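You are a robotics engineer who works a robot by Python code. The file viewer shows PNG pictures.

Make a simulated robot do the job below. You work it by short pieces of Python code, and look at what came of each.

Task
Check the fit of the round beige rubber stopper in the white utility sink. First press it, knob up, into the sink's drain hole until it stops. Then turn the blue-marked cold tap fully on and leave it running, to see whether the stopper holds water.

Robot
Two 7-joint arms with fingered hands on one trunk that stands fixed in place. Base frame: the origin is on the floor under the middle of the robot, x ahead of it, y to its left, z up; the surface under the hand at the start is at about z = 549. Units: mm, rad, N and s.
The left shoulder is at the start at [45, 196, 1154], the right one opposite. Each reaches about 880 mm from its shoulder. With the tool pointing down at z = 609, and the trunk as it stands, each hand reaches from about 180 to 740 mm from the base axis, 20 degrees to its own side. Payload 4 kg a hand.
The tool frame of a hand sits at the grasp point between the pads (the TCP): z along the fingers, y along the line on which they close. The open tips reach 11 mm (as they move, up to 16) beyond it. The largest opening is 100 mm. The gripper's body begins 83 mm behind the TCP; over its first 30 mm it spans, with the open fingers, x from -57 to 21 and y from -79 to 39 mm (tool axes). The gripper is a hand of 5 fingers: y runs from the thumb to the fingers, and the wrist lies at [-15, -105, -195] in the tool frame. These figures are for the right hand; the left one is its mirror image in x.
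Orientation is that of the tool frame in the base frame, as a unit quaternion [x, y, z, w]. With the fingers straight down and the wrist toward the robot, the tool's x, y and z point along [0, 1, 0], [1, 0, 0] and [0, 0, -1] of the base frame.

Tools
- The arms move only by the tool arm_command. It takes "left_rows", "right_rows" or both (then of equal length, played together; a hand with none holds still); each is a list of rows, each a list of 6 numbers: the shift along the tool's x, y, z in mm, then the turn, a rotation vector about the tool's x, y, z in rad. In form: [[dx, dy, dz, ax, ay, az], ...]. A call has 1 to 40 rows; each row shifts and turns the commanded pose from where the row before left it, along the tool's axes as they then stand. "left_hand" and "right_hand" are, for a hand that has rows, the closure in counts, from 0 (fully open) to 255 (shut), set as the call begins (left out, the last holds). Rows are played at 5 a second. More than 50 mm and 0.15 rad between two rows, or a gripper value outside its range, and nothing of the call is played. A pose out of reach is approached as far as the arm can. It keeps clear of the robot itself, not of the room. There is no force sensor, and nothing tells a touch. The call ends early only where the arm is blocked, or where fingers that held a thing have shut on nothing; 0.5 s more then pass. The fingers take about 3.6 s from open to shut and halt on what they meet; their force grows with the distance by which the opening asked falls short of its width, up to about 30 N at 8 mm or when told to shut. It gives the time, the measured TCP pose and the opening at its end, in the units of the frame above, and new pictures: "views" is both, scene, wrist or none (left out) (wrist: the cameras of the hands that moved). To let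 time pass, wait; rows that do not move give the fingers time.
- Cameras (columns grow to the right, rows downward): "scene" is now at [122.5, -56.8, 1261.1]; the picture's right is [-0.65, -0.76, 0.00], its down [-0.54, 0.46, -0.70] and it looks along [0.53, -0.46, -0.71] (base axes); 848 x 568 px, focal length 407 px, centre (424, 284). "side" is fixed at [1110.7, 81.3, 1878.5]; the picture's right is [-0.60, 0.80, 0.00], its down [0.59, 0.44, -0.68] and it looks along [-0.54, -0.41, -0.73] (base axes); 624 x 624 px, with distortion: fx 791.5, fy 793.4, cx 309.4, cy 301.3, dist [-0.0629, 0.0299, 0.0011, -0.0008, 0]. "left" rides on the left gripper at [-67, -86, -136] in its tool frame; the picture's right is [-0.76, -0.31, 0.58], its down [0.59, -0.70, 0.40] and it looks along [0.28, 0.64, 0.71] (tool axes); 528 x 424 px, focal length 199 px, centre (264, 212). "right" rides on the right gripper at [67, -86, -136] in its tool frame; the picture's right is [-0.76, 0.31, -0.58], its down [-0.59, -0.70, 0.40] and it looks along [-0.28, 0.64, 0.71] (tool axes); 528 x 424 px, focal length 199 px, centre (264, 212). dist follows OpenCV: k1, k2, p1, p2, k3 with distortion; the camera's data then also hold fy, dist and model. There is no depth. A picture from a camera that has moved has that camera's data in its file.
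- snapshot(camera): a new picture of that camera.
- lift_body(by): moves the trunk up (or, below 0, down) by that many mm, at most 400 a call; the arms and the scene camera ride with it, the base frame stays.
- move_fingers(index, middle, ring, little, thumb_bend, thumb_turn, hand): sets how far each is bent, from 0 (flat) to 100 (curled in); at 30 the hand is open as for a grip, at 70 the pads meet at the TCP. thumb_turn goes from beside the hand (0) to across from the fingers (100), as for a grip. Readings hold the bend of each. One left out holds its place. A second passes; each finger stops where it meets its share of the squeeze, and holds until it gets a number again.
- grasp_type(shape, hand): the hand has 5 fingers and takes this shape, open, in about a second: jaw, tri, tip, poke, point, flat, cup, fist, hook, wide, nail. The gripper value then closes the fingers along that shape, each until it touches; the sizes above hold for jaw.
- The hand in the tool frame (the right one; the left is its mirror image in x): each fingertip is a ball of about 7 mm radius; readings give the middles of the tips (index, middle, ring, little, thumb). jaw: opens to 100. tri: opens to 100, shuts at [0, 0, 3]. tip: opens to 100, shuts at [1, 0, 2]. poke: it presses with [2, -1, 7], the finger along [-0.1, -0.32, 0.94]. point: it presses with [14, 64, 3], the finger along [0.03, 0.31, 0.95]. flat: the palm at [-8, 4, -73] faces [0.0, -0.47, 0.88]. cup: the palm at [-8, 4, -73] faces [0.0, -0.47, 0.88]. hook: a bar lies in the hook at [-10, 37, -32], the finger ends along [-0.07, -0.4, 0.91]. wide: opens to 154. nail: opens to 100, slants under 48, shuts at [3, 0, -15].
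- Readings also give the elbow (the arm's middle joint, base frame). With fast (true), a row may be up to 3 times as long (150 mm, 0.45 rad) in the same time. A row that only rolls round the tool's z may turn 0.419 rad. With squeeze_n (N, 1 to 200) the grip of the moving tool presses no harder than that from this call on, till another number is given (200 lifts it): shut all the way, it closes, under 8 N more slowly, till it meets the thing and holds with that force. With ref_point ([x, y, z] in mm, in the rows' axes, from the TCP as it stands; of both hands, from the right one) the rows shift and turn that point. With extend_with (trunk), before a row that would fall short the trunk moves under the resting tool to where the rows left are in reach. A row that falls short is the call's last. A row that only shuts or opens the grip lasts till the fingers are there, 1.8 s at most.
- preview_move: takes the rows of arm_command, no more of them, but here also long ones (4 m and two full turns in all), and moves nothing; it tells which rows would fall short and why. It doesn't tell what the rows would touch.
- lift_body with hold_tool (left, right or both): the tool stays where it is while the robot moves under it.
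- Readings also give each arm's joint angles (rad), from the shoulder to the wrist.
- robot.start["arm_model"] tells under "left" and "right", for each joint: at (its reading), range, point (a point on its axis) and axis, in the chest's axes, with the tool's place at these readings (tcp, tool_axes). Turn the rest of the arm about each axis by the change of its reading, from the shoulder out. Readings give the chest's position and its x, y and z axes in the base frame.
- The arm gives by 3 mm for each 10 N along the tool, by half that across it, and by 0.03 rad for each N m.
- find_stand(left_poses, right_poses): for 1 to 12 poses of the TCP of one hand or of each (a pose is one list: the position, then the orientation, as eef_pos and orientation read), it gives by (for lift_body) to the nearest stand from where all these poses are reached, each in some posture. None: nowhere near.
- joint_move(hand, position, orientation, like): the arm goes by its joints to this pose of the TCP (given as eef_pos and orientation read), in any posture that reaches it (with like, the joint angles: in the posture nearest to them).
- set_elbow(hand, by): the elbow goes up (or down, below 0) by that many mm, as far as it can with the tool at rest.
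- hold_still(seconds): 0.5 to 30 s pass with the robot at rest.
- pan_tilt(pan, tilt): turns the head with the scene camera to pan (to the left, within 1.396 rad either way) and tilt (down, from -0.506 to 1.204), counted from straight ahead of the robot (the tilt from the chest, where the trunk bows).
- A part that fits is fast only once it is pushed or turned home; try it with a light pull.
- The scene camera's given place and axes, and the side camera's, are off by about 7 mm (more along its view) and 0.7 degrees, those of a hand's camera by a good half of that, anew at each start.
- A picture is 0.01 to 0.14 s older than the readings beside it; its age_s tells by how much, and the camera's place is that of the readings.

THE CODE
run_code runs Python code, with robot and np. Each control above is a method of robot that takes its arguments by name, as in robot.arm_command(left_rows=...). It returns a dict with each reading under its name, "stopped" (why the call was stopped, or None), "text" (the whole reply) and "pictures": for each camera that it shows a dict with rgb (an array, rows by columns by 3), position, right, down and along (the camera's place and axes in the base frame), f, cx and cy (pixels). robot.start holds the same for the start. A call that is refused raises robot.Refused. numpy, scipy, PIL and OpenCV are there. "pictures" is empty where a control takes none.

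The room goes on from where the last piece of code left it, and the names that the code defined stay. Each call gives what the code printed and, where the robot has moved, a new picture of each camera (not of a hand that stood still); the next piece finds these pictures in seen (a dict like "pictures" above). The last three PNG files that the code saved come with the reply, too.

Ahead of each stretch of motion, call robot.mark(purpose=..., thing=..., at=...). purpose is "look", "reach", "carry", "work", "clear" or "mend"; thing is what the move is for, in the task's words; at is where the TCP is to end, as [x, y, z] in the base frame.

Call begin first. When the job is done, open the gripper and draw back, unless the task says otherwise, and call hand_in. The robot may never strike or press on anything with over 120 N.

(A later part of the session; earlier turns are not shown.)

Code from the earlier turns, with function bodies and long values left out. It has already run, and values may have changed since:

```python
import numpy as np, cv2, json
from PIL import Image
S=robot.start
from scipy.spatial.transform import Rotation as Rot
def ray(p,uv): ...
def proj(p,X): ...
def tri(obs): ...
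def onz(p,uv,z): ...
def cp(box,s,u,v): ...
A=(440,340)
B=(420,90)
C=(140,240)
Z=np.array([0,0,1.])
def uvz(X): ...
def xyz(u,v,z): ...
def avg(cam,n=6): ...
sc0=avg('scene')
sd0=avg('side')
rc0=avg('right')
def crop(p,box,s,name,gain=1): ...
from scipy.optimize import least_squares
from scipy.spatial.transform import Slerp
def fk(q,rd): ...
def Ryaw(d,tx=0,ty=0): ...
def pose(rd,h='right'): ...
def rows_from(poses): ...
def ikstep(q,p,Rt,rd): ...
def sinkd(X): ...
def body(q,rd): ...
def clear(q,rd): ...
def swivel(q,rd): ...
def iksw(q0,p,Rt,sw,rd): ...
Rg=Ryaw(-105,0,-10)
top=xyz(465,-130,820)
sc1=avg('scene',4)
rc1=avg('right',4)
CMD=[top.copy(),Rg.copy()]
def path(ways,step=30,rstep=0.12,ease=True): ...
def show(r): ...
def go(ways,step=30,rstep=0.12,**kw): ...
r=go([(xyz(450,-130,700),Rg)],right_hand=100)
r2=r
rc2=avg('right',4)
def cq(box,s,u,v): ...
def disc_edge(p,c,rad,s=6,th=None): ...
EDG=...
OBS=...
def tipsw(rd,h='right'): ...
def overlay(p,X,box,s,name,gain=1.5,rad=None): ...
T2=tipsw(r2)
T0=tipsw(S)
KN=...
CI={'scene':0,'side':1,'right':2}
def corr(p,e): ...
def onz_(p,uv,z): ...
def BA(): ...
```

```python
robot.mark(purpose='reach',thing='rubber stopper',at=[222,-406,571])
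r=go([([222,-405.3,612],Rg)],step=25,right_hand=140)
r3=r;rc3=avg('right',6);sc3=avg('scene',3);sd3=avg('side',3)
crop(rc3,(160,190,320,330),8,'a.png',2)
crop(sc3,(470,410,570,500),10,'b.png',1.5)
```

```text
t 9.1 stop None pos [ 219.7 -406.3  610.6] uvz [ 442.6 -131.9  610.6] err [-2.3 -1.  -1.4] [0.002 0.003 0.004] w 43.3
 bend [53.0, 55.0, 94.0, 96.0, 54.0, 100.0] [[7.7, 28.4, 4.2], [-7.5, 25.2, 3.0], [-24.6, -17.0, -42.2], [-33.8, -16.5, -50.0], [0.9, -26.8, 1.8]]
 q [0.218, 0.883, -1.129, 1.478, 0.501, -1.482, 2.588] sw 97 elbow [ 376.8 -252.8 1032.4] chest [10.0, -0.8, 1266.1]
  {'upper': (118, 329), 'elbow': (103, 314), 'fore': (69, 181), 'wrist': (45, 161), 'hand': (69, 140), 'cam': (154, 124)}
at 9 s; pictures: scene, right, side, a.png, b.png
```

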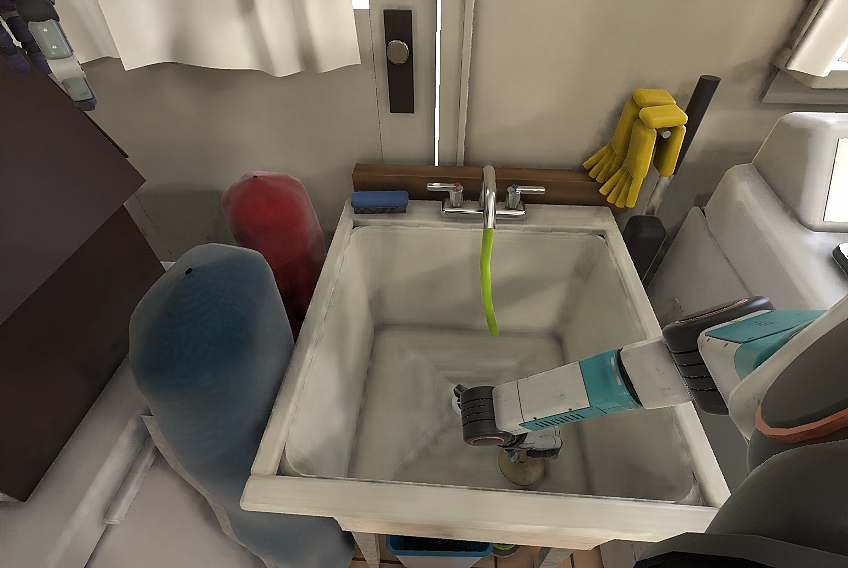

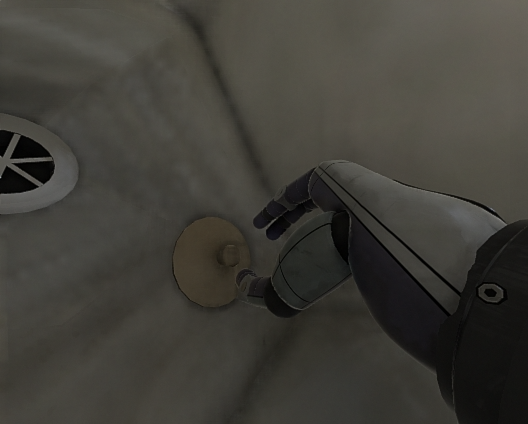

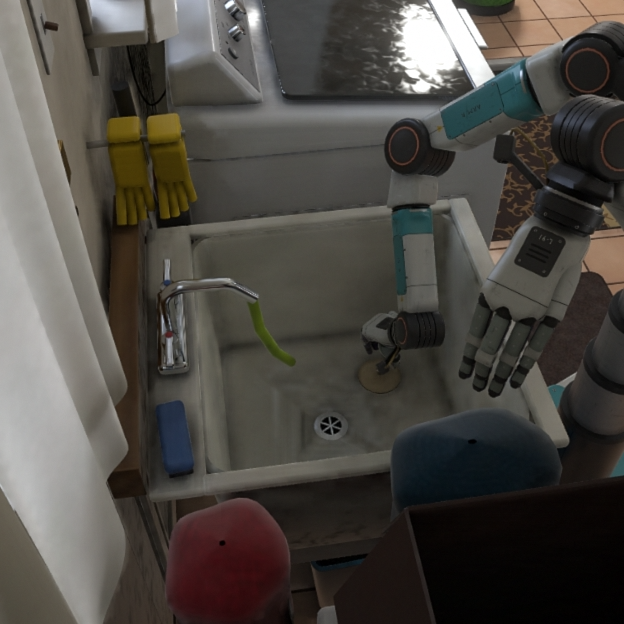

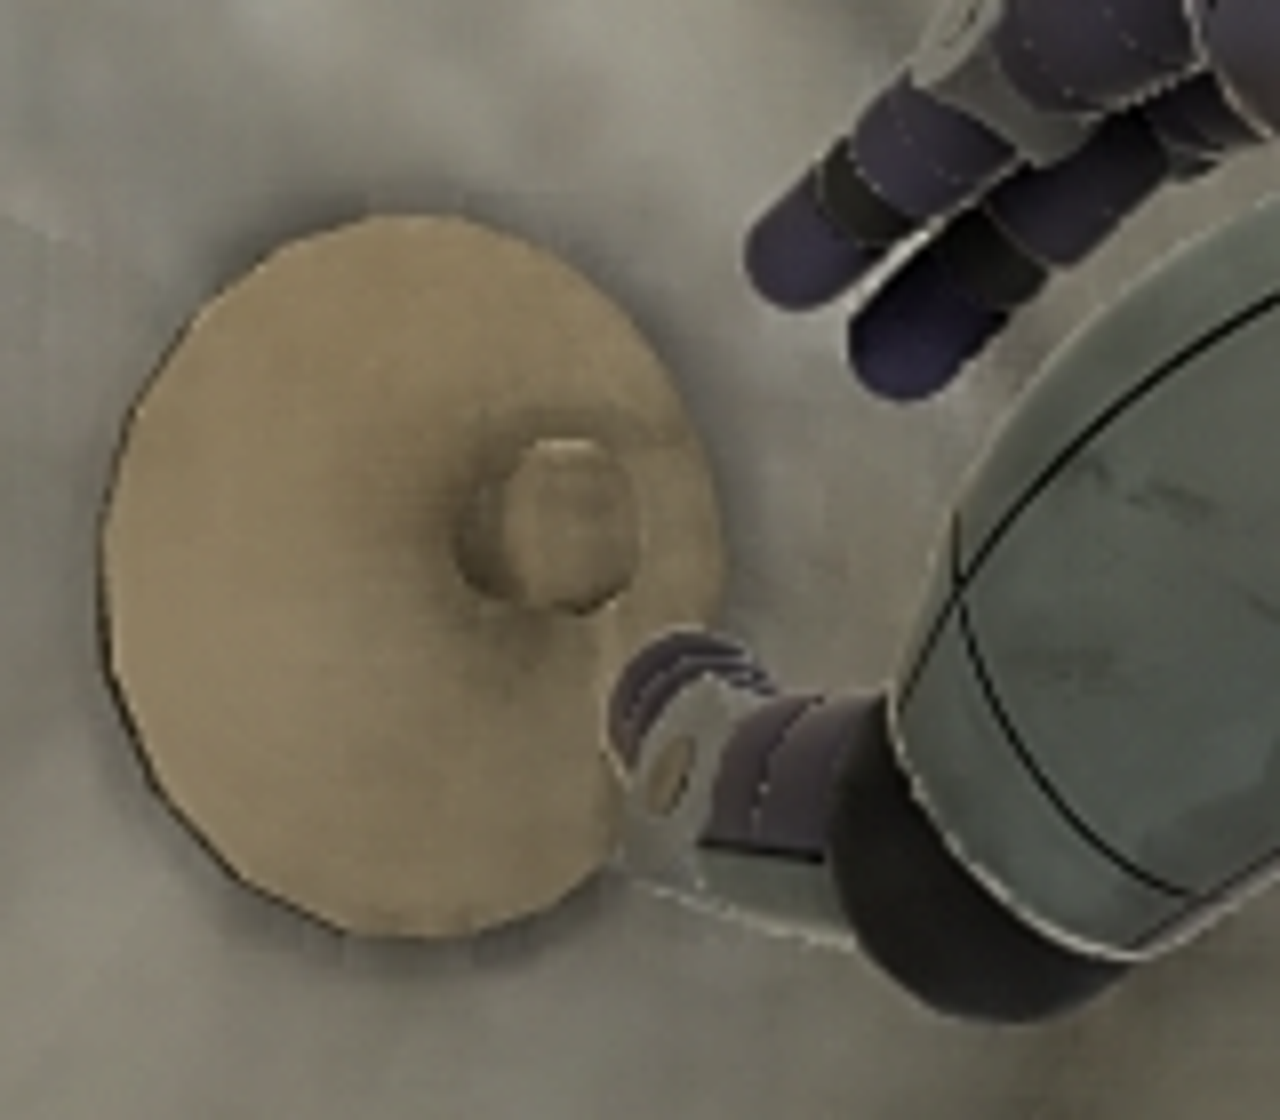

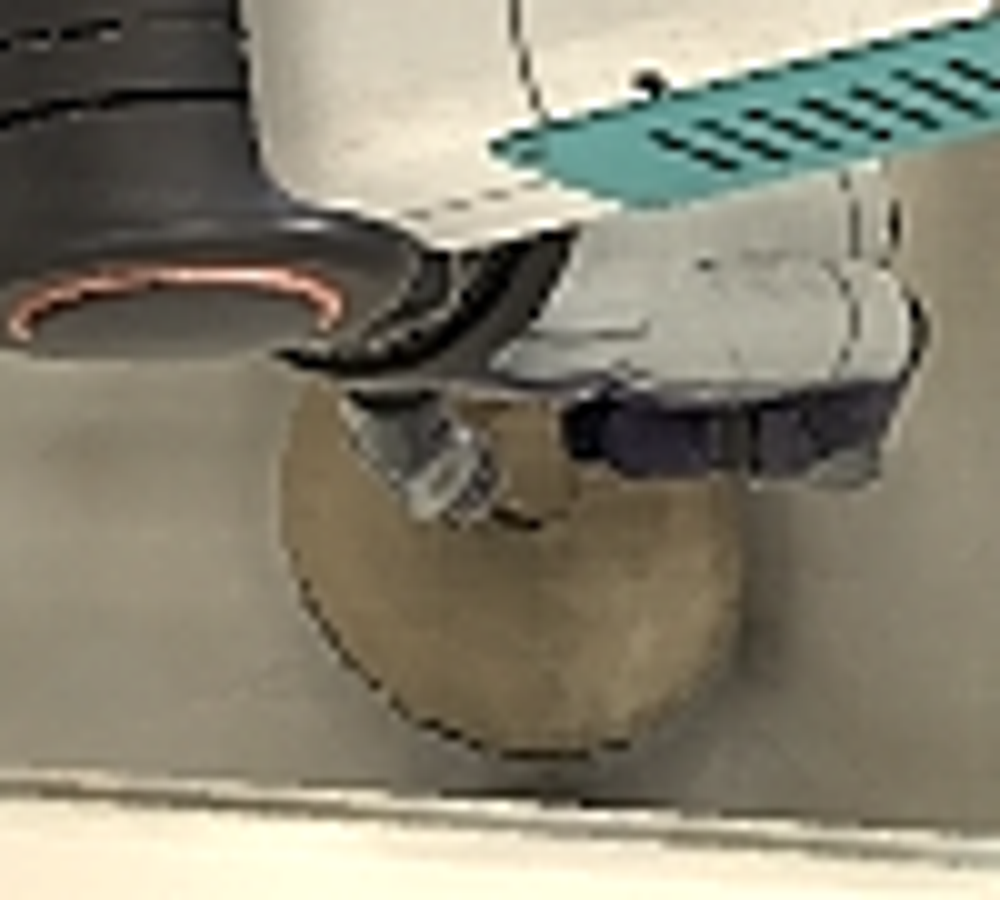

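```python
b3=(160,190);T3=tipsw(r3)
OBS+=[('knob','right',rc3,cq(b3,8,575,522))]
KN+=[('right',rc3,T3[0],cq(b3,8,799,255),1.5),('right',rc3,T3[1],cq(b3,8,904,345),1.5),('right',rc3,T3[4],cq(b3,8,688,705),2.5)]
ed=disc_edge(rc3,(211,262),56);ed=ed[~((ed[:,0]>232)&(ed[:,1]>262)&(ed[:,1]<302))]
EDG+=[('right',rc3,ed)]
E,X,disc=BA()
def circ(c,rad,n=40): a=np.linspace(0,2*np.pi,n,endpoint=False);return np.array(c)+np.c_[np.cos(a),np.sin(a),0*a]*rad
q=corr(rc3,E[2]);k=X['knob']
overlay(q,np.vstack([circ(k,10,16),circ(k-[0,0,16],8,16),circ(disc[:3],disc[3])]),(160,200,270,320),9,'a.png',2)
overlay(q,np.vstack([circ(X['drain'],22),circ(X['drain'],35),X['drain']]),(0,100,100,230),8,'b.png',2)
print(tri([(q,cq(b3,8,510,535)),(corr(sd0,E[1]),cq((350,350),16,484,352))]))
```

```text
drain scene [ 0.1 -0.1]; drain side [ 0.2 -0.3]; drain right [0.2 0.2]; drain right [-1.3 -0.3]; drain scene [0.2 0.5]; drain right [0.7 0.1]; knob right [-0.4  0.1]; knob scene [-0.2  0.2]; knob side [0.1 0.7]; knob scene [-0.2 -0.3]; knob right [0.1 0. ]; knob right [ 1.4 -0.5]; blue scene [-0.2  0.2]; blue side [-0.1 -0.3]; blue scene [-0.1 -0. ]; red scene [-0.  -0.1]; red side [0.2 0.3]; red scene [ 0.3 -0.1]; knob right [-0.4  0.3]; tip right [ 0.9 -1.3]; tip right [-0. -1.]; tip right [0.9 1.5]; tip side [-0.2 -0. ]; tip side [ 0.2 -0.3]; tip side [-0.1 -0.2]; tip scene [0.4 0.1]; tip scene [-0.3  0.1]; tip scene [ 0.5 -1.5]; tip right [-0.6  0. ]; tip right [-1.8  0. ]; tip right [-1.6  1. ]; edge side 0.6 0.6; edge scene -0.0 0.7; edge right -0.4 0.5; edge right -0.2 0.7; edge right -0.1 0.8; edge right 0.0 0.5; 
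[[-1.150e-01 -3.575e+00  2.913e+00 -0.000e+00 -3.000e-03  8.000e-03]
 [ 8.180e-01 -3.580e-01  1.207e+00 -6.000e-03 -3.000e-03  4.000e-03]
 [ 3.490e+00  1.893e+00  2.222e+00  1.000e-03 -1.000e-03 -0.000e+00]]
disc [ 222.7 -405.5  551.6   45.2] [0.8 0.6 1.6 0.3]
blue [ 525.1 -655.6  932.5] [834.9 -92.3 932.5] [1.3 1.8 1.6]
drain [ 382.1 -414.9  550.4] [563.6 -23.2 550.4] [0.8 0.8 2.1]
knob [ 222.9 -405.5  577.3] [ 444.4 -129.1  577.3] [0.8 0.6 1.6]
red [ 606.2 -573.8  933.1] [834.3  22.9 933.1] [1.4 1.7 1.5]
(array([ 227.2, -402.8,  571.6]), [0.7, 0.7])
at 9 s; pictures: a.png, b.png
```

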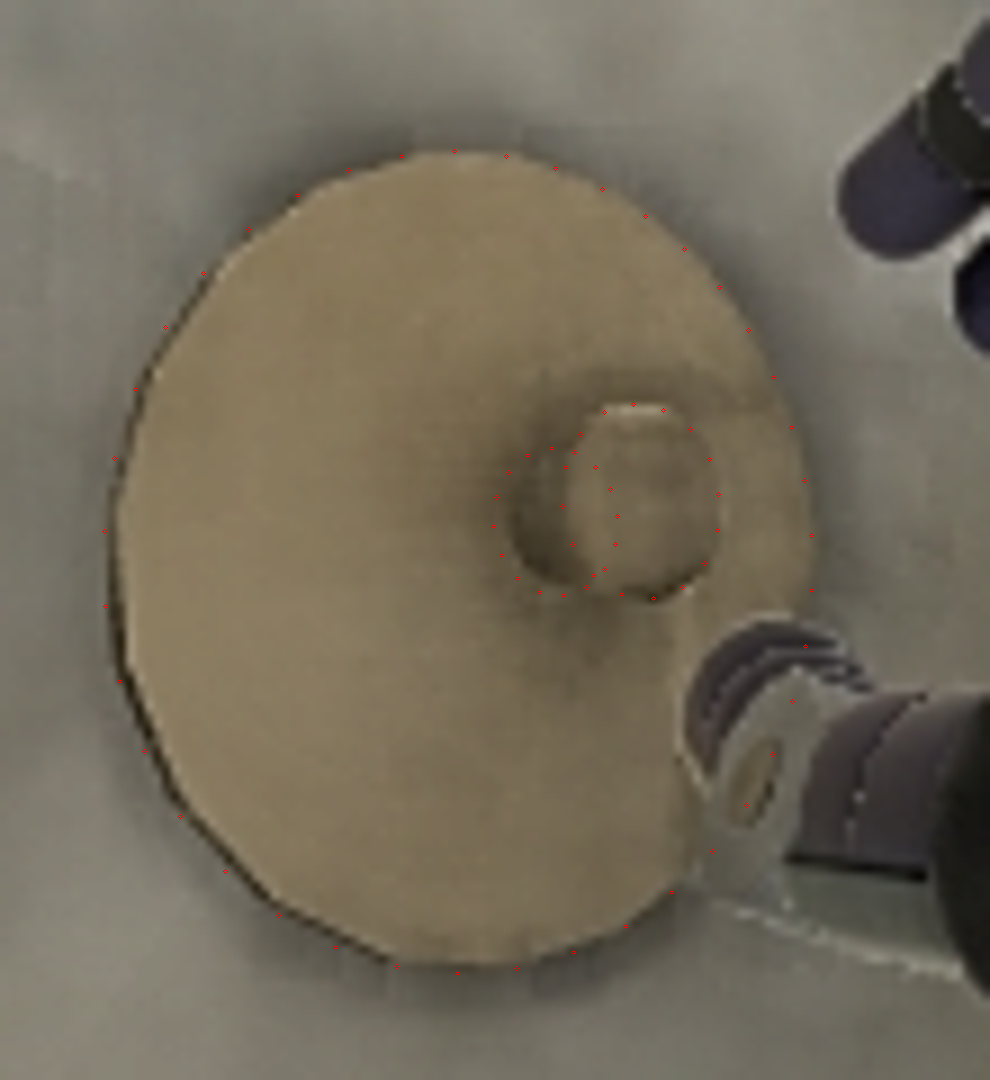

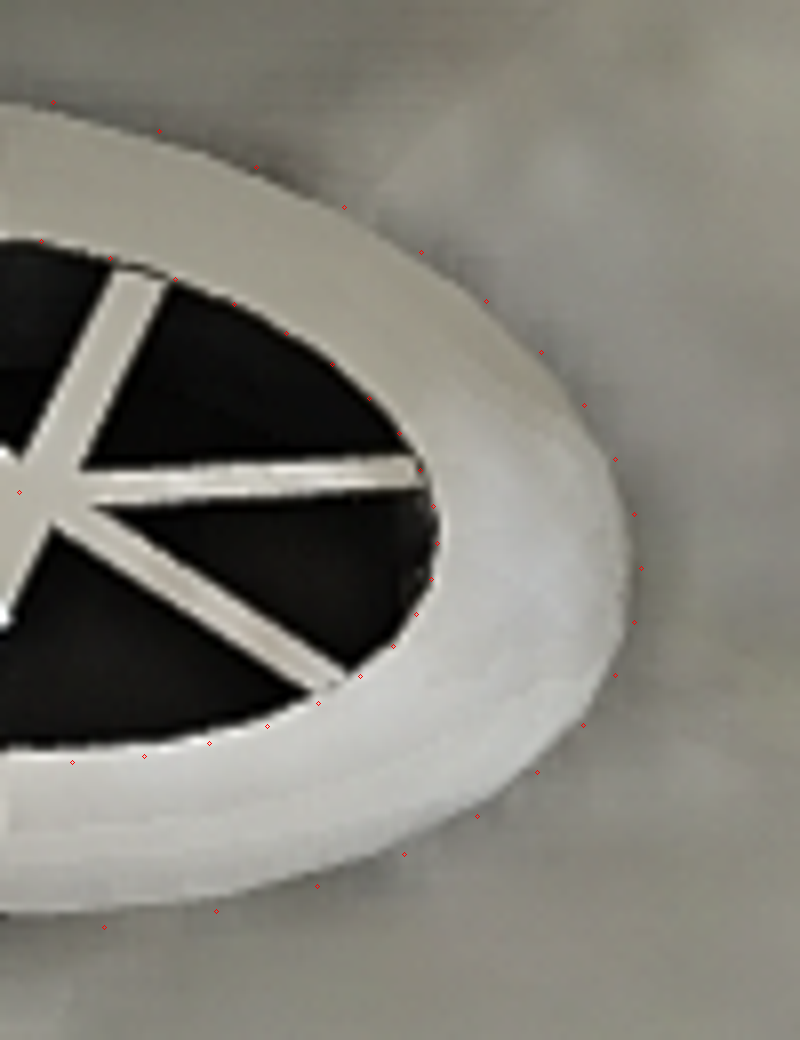

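```python
def resync(r):
    CMD[0],CMD[1]=pose(r)
resync(r3)
G=np.array([223.2,-405.6,573.3])
r=go([(G+[0,0,8],Rg),(G,Rg)],step=16)
r4=r;rc4=avg('right',4)
crop(rc4,(180,190,320,320),8,'a.png',2)
print(onz(corr(rc4,E[2]),(0,0),0),proj(corr(rc4,E[2]),X['knob']))
overlay(corr(rc4,E[2]),np.vstack([circ(k,10,16),circ(disc[:3],disc[3])]),(180,190,320,320),8,'a.png',2)
```

```text
t 10.2 stop None pos [ 224.8 -405.8  574.2] uvz [ 445.9 -128.   574.2] err [ 1.6 -0.2  0.9] [-0.002 -0.005 -0.004] w 44.0
 bend [52.0, 52.0, 94.0, 96.0, 53.0, 100.0] [[7.9, 28.9, 3.9], [-8.1, 31.1, 4.1], [-24.3, -16.7, -40.5], [-33.9, -16.3, -49.6], [-0.2, -30.1, 3.3]]
 q [0.229, 0.78, -1.133, 1.292, 0.468, -1.403, 2.56] sw 95 elbow [ 362.3 -229.2 1007.9] chest [10.1, -0.7, 1266.1]
  {'upper': (101, 323), 'elbow': (86, 308), 'fore': (64, 169), 'wrist': (43, 147), 'hand': (70, 141), 'cam': (153, 122)}
[  797.1 -1032.6     0. ] [264.40530053 248.51403298]
at 10 s; pictures: scene, right, side, a.png
```

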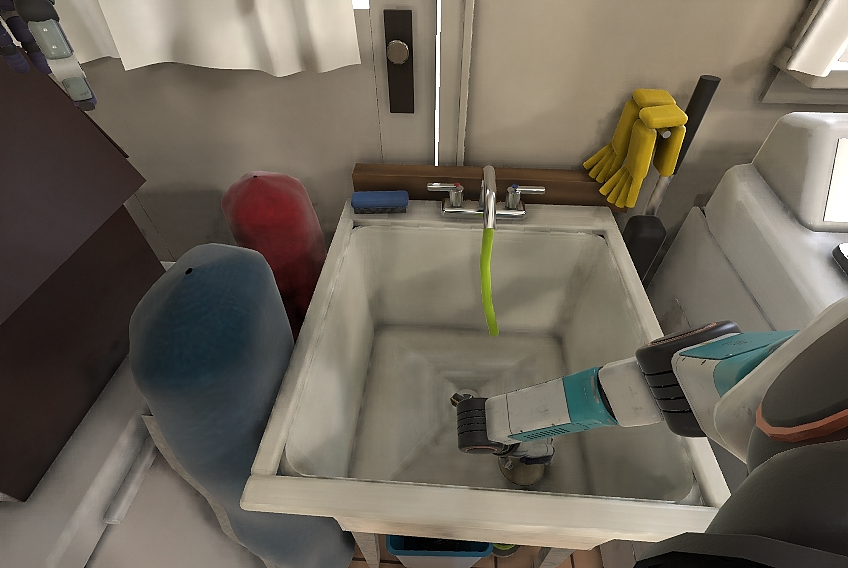

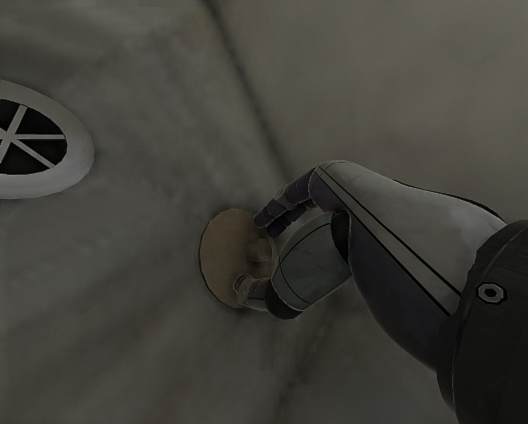

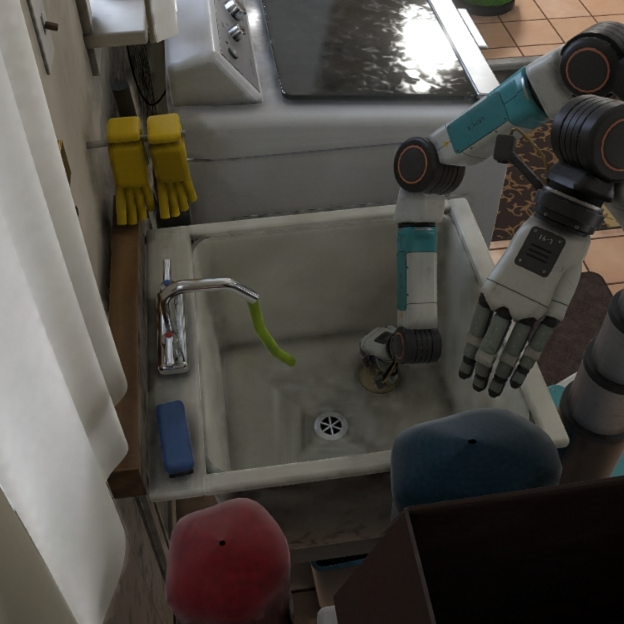

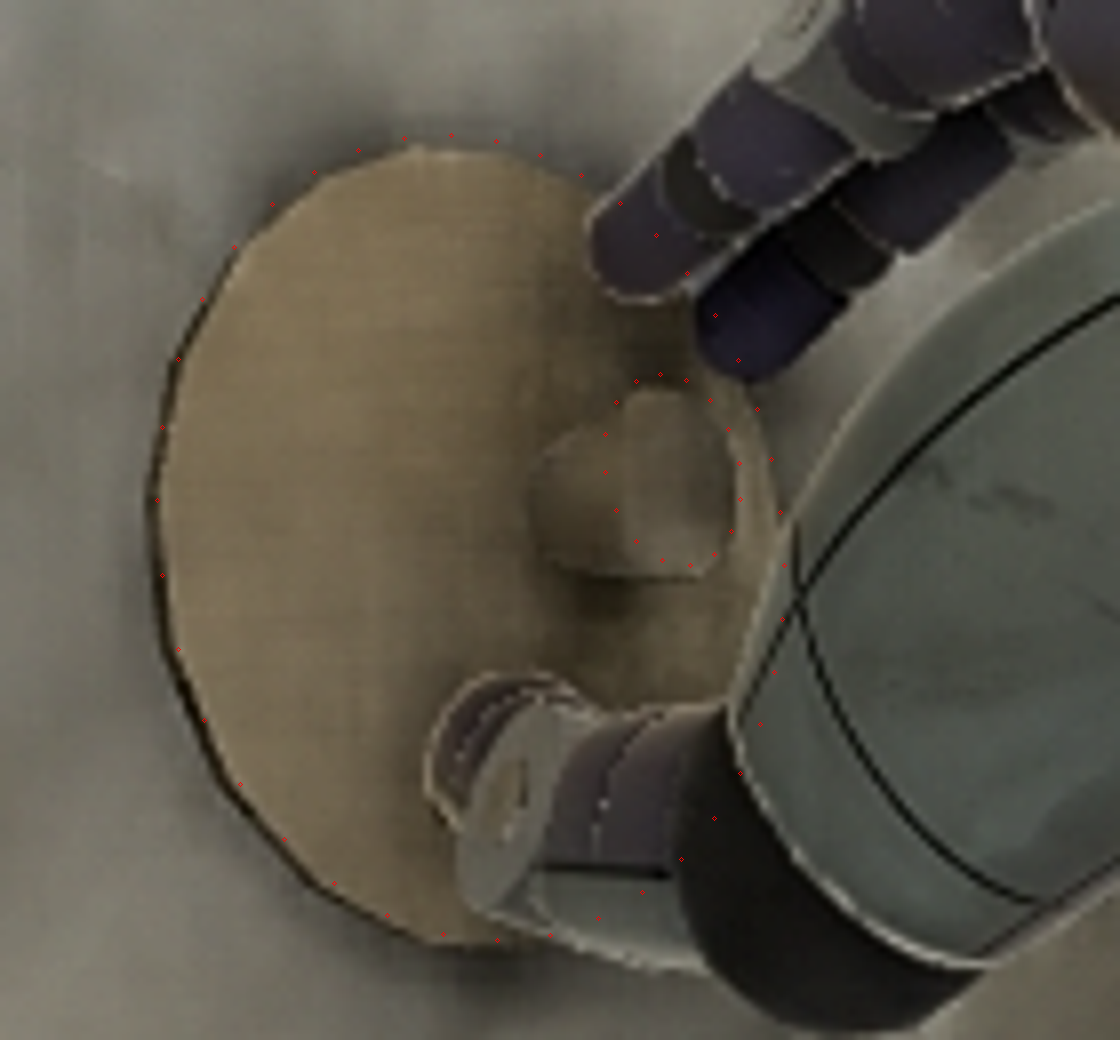

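```python
p3,R3=pose(r3)
CMD[0]=np.array([222,-405.3,612])+Rg@R3.T@(G-p3);CMD[1]=Rg@R3.T@Rg
print(CMD[0])
ps=path([(CMD[0]+[-2,0.8,-1],Rg)])
r=robot.arm_command(right_rows=rows_from(ps)+[[0]*6]*8,right_hand=255);CMD[0],CMD[1]=ps[-1];show(r)
r5=r;rc5=avg('right',4)
overlay(corr(rc5,E[2]),np.vstack([circ(k,10,16),circ(disc[:3],disc[3])]),(180,190,320,320),8,'a.png',2)
```

```text
[ 225.60985814 -404.68846819  574.7089159 ]
t 12.5 stop None pos [ 223.6 -404.2  573.5] uvz [ 443.9 -127.7  573.5] err [-0.  -0.3 -0.2] [-0.002 -0.005 -0.004] w 11.5
 bend [66.0, 71.0, 98.0, 100.0, 66.0, 100.0] [[8.2, 14.4, 2.7], [-11.4, 6.0, 1.0], [-22.5, -18.2, -47.1], [-32.0, -16.0, -57.0], [0.0, -9.2, 1.0]]
 q [0.227, 0.778, -1.133, 1.295, 0.464, -1.405, 2.564] sw 94 elbow [ 360.4 -226.6 1007.6] chest [10.1, -0.8, 1266.1]
  {'upper': (101, 323), 'elbow': (86, 308), 'fore': (62, 171), 'wrist': (41, 149), 'hand': (68, 142), 'cam': (151, 124)}
at 12 s; pictures: scene, right, side, a.png
```

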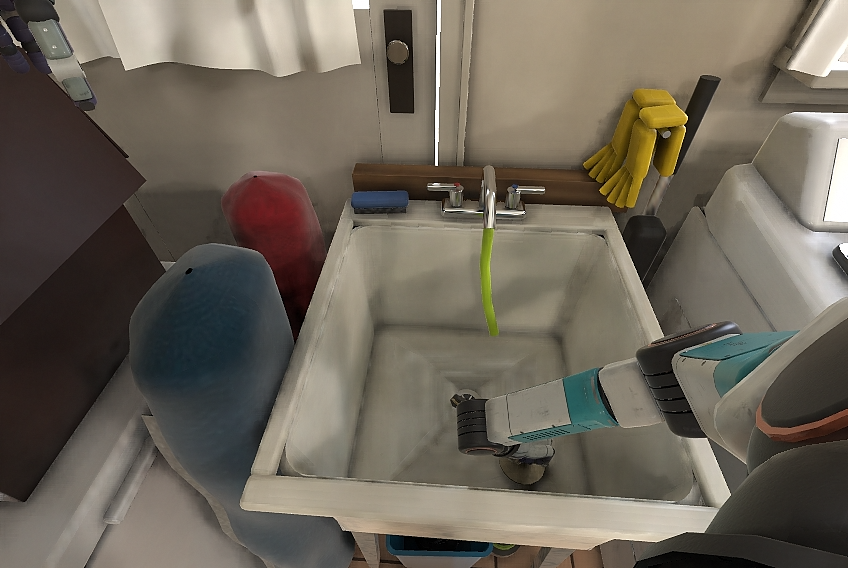

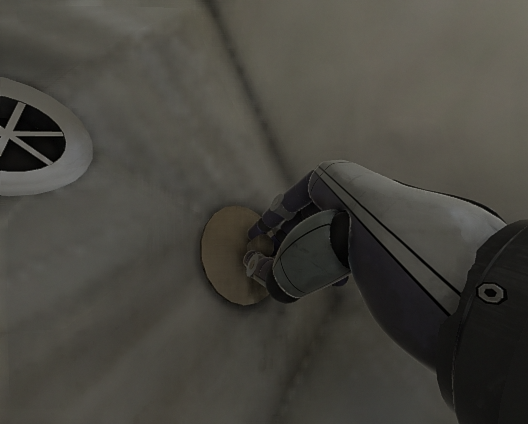

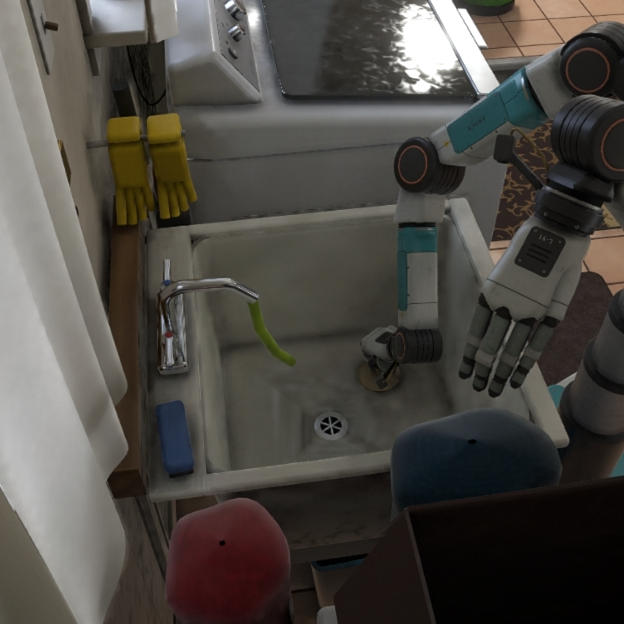

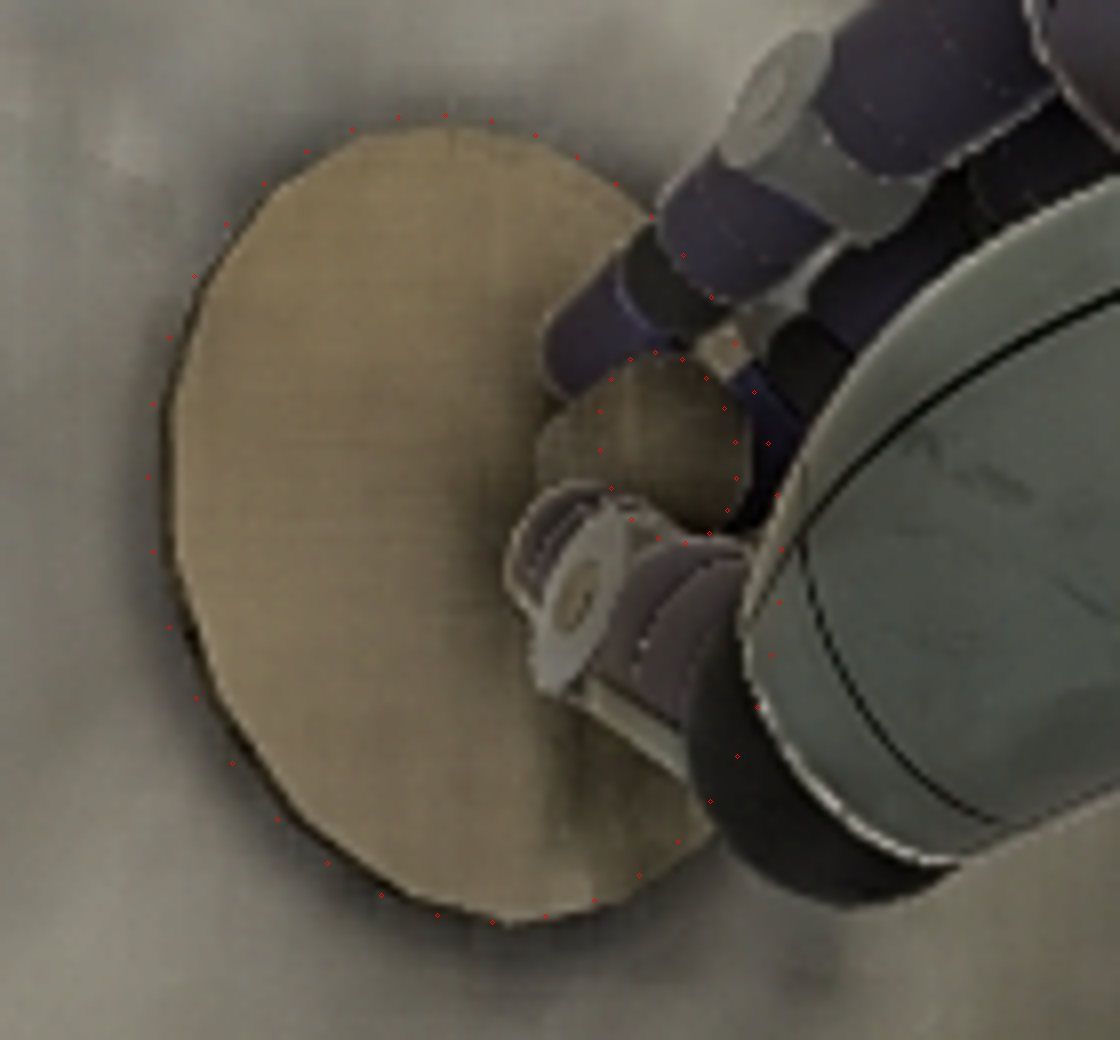

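```python
robot.mark(purpose='carry',thing='rubber stopper',at=[382,-414,575])
c0=CMD[0].copy()
ways=[(c0+[0,0,8],Rg),(c0+[3,0,22],Rg),(c0+[18,-1,36],Rg),(c0+[45,-3,42],Rg),([340,-414,614],Rg),([357,-416,611],Rg)]
print(robot.preview_move(right_rows=rows_from(path(ways)))['text'])
r=go(ways)
r6=r;rc6=avg('right',6);sc6=avg('scene',4);sd6=avg('side',4)
overlay(corr(rc6,E[2]),np.vstack([circ(X['drain'],22),circ(X['drain'],35),X['drain']]),(130,180,310,320),7,'a.png',1.8)
crop(sc6,(420,350,540,450),9,'b.png',1.5);crop(sd6,(290,360,400,460),9,'c.png',2)
```

```text
every row is in reach
right fingertips at the last pose, as now bent (base frame): [[360.0, -431.0, 607.0], [344.0, -418.0, 612.0], [348.0, -394.0, 662.0], [340.0, -394.0, 673.0], [359.0, -407.0, 610.0]]
t 14.6 stop None pos [ 357.  -413.3  609.9] uvz [544.7 -39.8 609.9] err [ 0.   2.7 -1.1] [0.006 0.002 0.002] w 4.7
 bend [66.0, 71.0, 100.0, 100.0, 68.0, 100.0] [[9.6, 11.6, 3.1], [-13.6, 4.9, 1.1], [-23.3, -20.7, -54.3], [-32.0, -16.6, -63.2], [-3.7, -7.8, 0.5]]
 q [0.483, 0.654, -1.084, 1.035, 0.525, -1.468, 2.307] sw 82 elbow [ 389.1 -153.  1009. ] chest [9.3, -0.9, 1265.7]
  {'upper': (128, 266), 'elbow': (113, 251), 'fore': (114, 129), 'wrist': (106, 111), 'hand': (117, 30), 'cam': (104, 119)}
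at 15 s; pictures: scene, right, side, a.png, b.png, c.png
```

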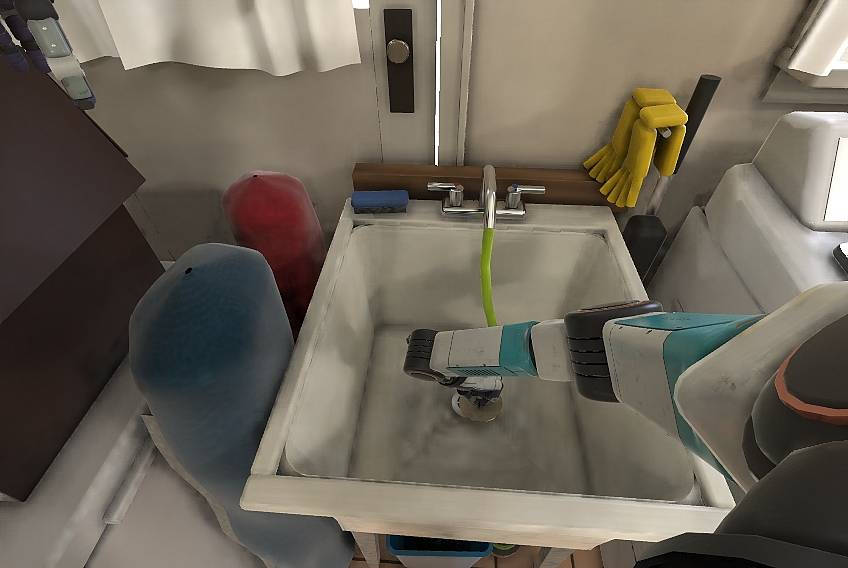

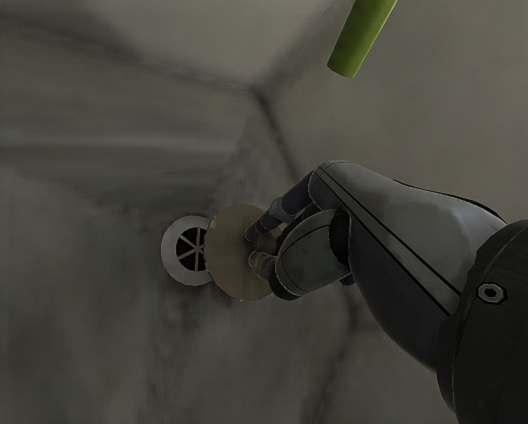

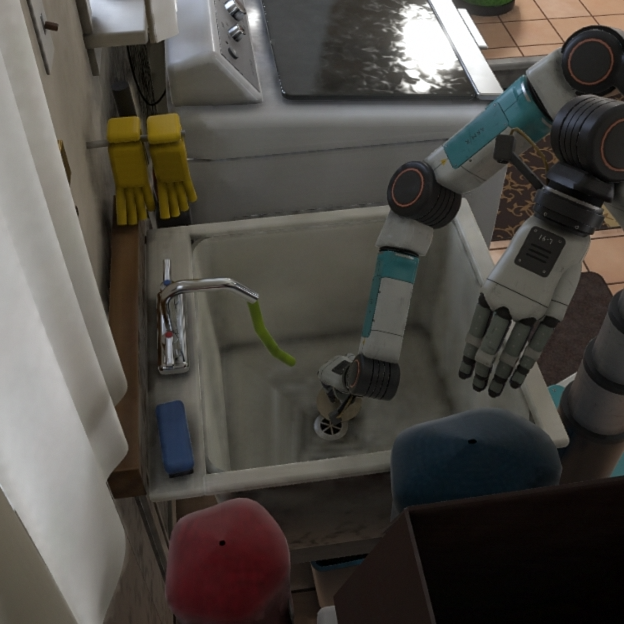

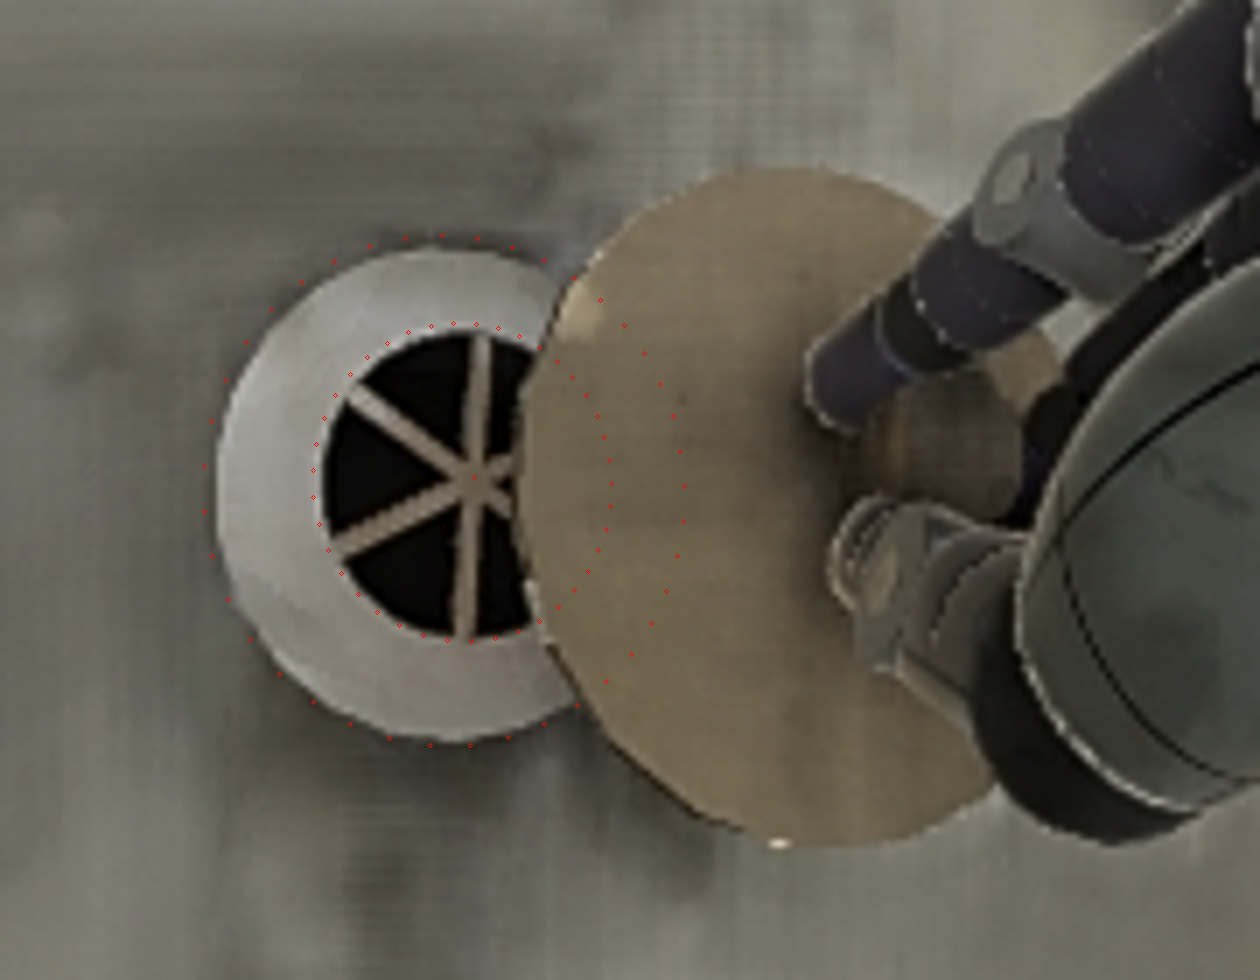

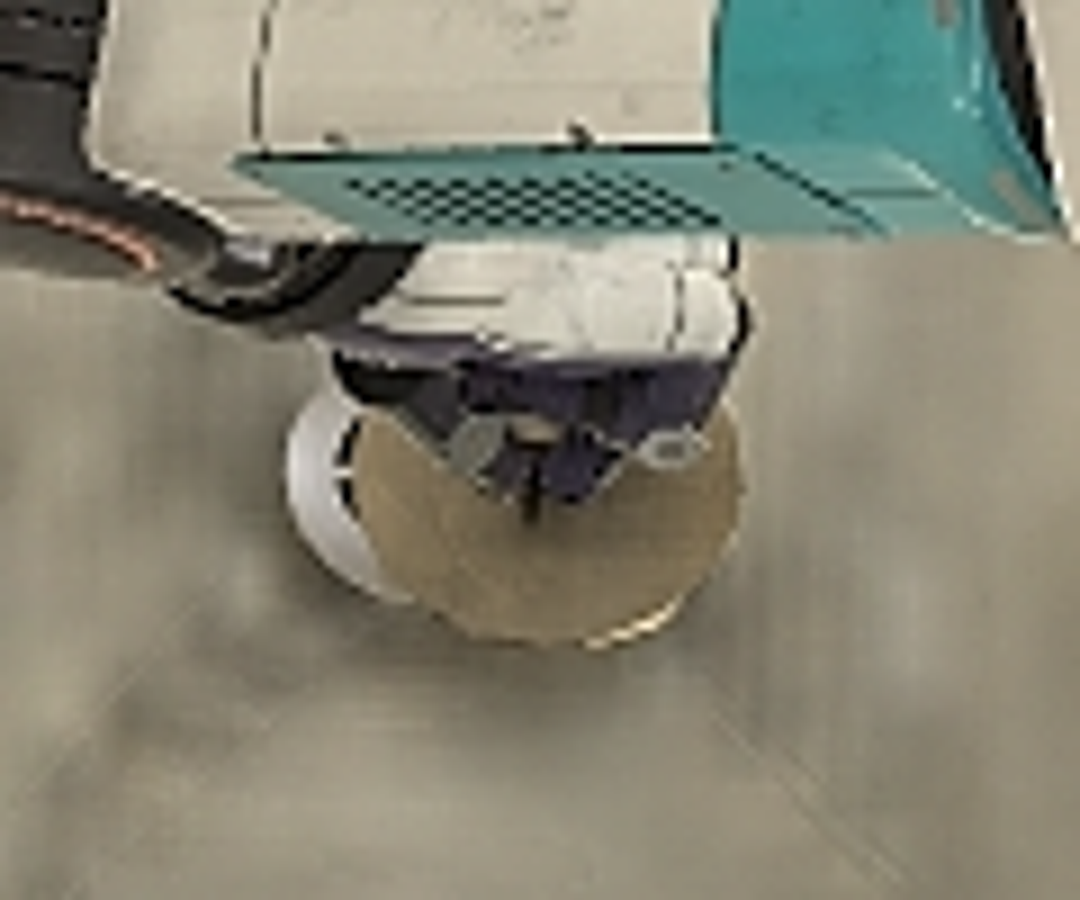

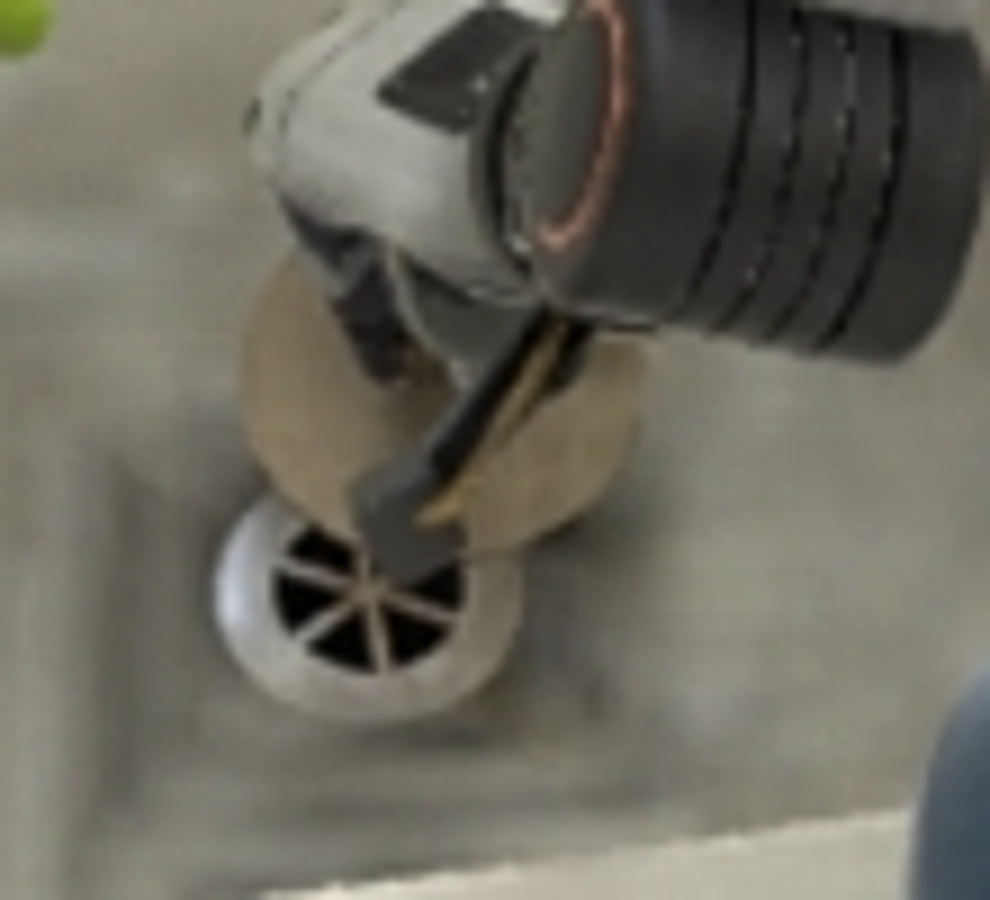

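```python
OBS+=[('drain','right',rc6,cq((130,180),7,472,481))]
E,X,disc=BA()
e_r=[cq((130,180),7,*u) for u in [(940,217),(880,183),(830,169),(780,168),(700,184),(640,218),(590,265),(555,320),(528,385),(517,460),(521,540),(545,635),(600,725),(660,790),(720,825),(780,846),(850,846),(920,833),(985,797),(1050,345)]]
e_s=[cq((420,350),9,*u) for u in [(362,425),(353,470),(361,520),(385,570),(425,610),(480,636),(540,647),(600,646),(660,622),(710,570),(740,515),(746,470),(735,415)]]
e_d=[cq((290,360),9,*u) for u in [(290,260),(258,305),(240,370),(248,435),(280,490),(330,532),(490,553),(560,525),(610,478),(640,420),(650,365)]]
def fitdisc(obs,c0,rad=45.2,level=False):
    def f(x):
        n=np.array([x[3],x[4],1]);n/=np.linalg.norm(n);res=[]
        for c,p,pts in obs:
            q=corr(p,E[CI[c]])
            for uv in pts:
                o,d=ray(q,uv);W=o+d*((x[:3]-o)@n)/(d@n)
                res.append((np.linalg.norm(W-x[:3])-rad)*q['f']/np.linalg.norm(W-o))
        return np.r_[res,x[3:]*(1000 if level else 0.1)]
    r=least_squares(f,np.r_[c0,0,0]);print('centre',r.x[:3].round(1),'tilt deg',np.degrees(np.arctan(r.x[3:])).round(1),'rms',np.sqrt(np.mean(r.fun**2)).round(2));return r.x
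x6=fitdisc([('right',rc6,e_r),('scene',sc6,e_s),('side',sd6,e_d)],[357,-414,588])
fitdisc([('right',rc6,e_r)],[357,-414,588]);fitdisc([('scene',sc6,e_s),('side',sd6,e_d)],[357,-414,588])
print(tipsw(r6).round(1))
```

```text
drain scene [ 0. -0.]; drain side [ 0.3 -0.2]; drain right [0.1 0.2]; drain right [-1.3 -0.2]; drain scene [0.2 0.5]; drain right [0.6 0.2]; knob right [-0.3  0.1]; knob scene [-0.2  0.1]; knob side [0.1 0.6]; knob scene [-0.2 -0.3]; knob right [ 0.1 -0. ]; knob right [ 1.4 -0.5]; blue scene [-0.2  0.2]; blue side [-0.1 -0.3]; blue scene [-0.1 -0. ]; red scene [-0.  -0.1]; red side [0.2 0.3]; red scene [ 0.4 -0.1]; knob right [-0.4  0.3]; drain right [ 0.1 -0.3]; tip right [ 0.9 -1.2]; tip right [ 0.  -0.9]; tip right [0.8 1.6]; tip side [-0.1 -0. ]; tip side [ 0.2 -0.3]; tip side [-0.  -0.2]; tip scene [0.4 0.1]; tip scene [-0.3  0.1]; tip scene [ 0.5 -1.5]; tip right [-0.6  0.1]; tip right [-1.7  0.1]; tip right [-1.6  1.1]; edge side 0.6 0.6; edge scene -0.0 0.7; edge right -0.4 0.5; edge right -0.3 0.6; edge right -0.1 0.8; edge right 0.0 0.5; 
[[ 1.750e-01 -3.501e+00  2.695e+00 -0.000e+00 -4.000e-03  7.000e-03]
 [ 1.164e+00 -3.930e-01  9.470e-01 -6.000e-03 -3.000e-03  4.000e-03]
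 [ 3.576e+00  1.953e+00  2.337e+00  1.000e-03 -2.000e-03 -1.000e-03]]
disc [ 222.6 -405.6  551.4   45.2] [0.8 0.6 1.6 0.3]
blue [ 525.3 -655.6  932.4] [835.  -92.1 932.4] [1.3 1.7 1.5]
drain [ 382.1 -414.7  550. ] [563.5 -23.  550. ] [0.7 0.7 1.4]
knob [ 222.8 -405.6  577.2] [ 444.4 -129.2  577.2] [0.8 0.6 1.6]
red [ 606.3 -573.7  933. ] [834.3  23.1 933. ] [1.3 1.7 1.5]
centre [ 349.7 -419.   592. ] tilt deg [8.9 1.2] rms 0.41
centre [ 348.6 -419.3  590.2] tilt deg [8.3 3.4] rms 0.2
centre [ 350.3 -419.1  593. ] tilt deg [9.  1.1] rms 0.23
[[ 362.6 -426.8  605.1]
 [ 342.6 -414.5  611.2]
 [ 349.4 -390.2  667.6]
 [ 341.6 -392.4  677.9]
 [ 355.4 -404.8  610.1]]
at 15 s; pictures: none, as the robot has not moved
```

```python
def target(r,x,goal):
    p,Rm=pose(r);n=np.array([x[3],x[4],1]);n/=np.linalg.norm(n)
    ax=np.cross(n,Z);Rc=Rot.from_rotvec(ax/np.linalg.norm(ax)*np.arcsin(np.linalg.norm(ax))).as_matrix()
    return np.array(goal)-Rc@(x[:3]-p),Rc@Rm
DR=X['drain'].copy()
pt,Rt=target(r6,x6,[DR[0],DR[1],564]);print(pt,Rt.round(3))
robot.mark(purpose='carry',thing='rubber stopper',at=(pt-[0,0,12]).round().tolist())
Rmid=Slerp([0,1],Rot.from_matrix([CMD[1],Rt]))(0.85).as_matrix()
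r=go([(pt+[-3,-1,14],Rmid),(pt+[0,-1,0],Rt)],step=14,rstep=0.06)
r7=r;rc7=avg('right',6);sc7=avg('scene',4);sd7=avg('side',4)
M=np.vstack([circ(DR,34),circ([DR[0],DR[1],564],45.2)])
overlay(corr(rc7,E[2]),M,(170,190,310,320),8,'a.png',1.8)
overlay(corr(sc7,E[0]),M,(420,350,520,440),10,'b.png',1.5);overlay(corr(sd7,E[1]),M,(290,370,380,460),10,'c.png',2)
```

```text
[ 386.529395   -409.44703768  582.92104046] [[ 0.968 -0.252 -0.016]
 [-0.25  -0.966  0.072]
 [-0.033 -0.065 -0.997]]
t 16.3 stop None pos [ 385.  -410.4  582.6] uvz [562.4 -18.  582.6] err [-1.5  0.  -0.3] [ 0.001 -0.001 -0.001] w 0.0
 bend [67.0, 73.0, 100.0, 100.0, 70.0, 100.0] [[12.4, 9.4, 3.2], [-8.9, -1.1, 2.6], [-23.2, -20.1, -55.7], [-32.0, -16.6, -63.2], [-2.5, -7.1, 3.5]]
 q [0.49, 0.6, -1.1, 0.92, 0.478, -1.269, 2.379] sw 82 elbow [ 383.1 -136.2 1002.1] chest [9.4, -0.9, 1265.8]
  {'upper': (117, 266), 'elbow': (102, 251), 'fore': (112, 125), 'wrist': (106, 107), 'hand': (116, 41), 'cam': (96, 124)}
at 16 s; pictures: scene, right, side, a.png, b.png, c.png
```

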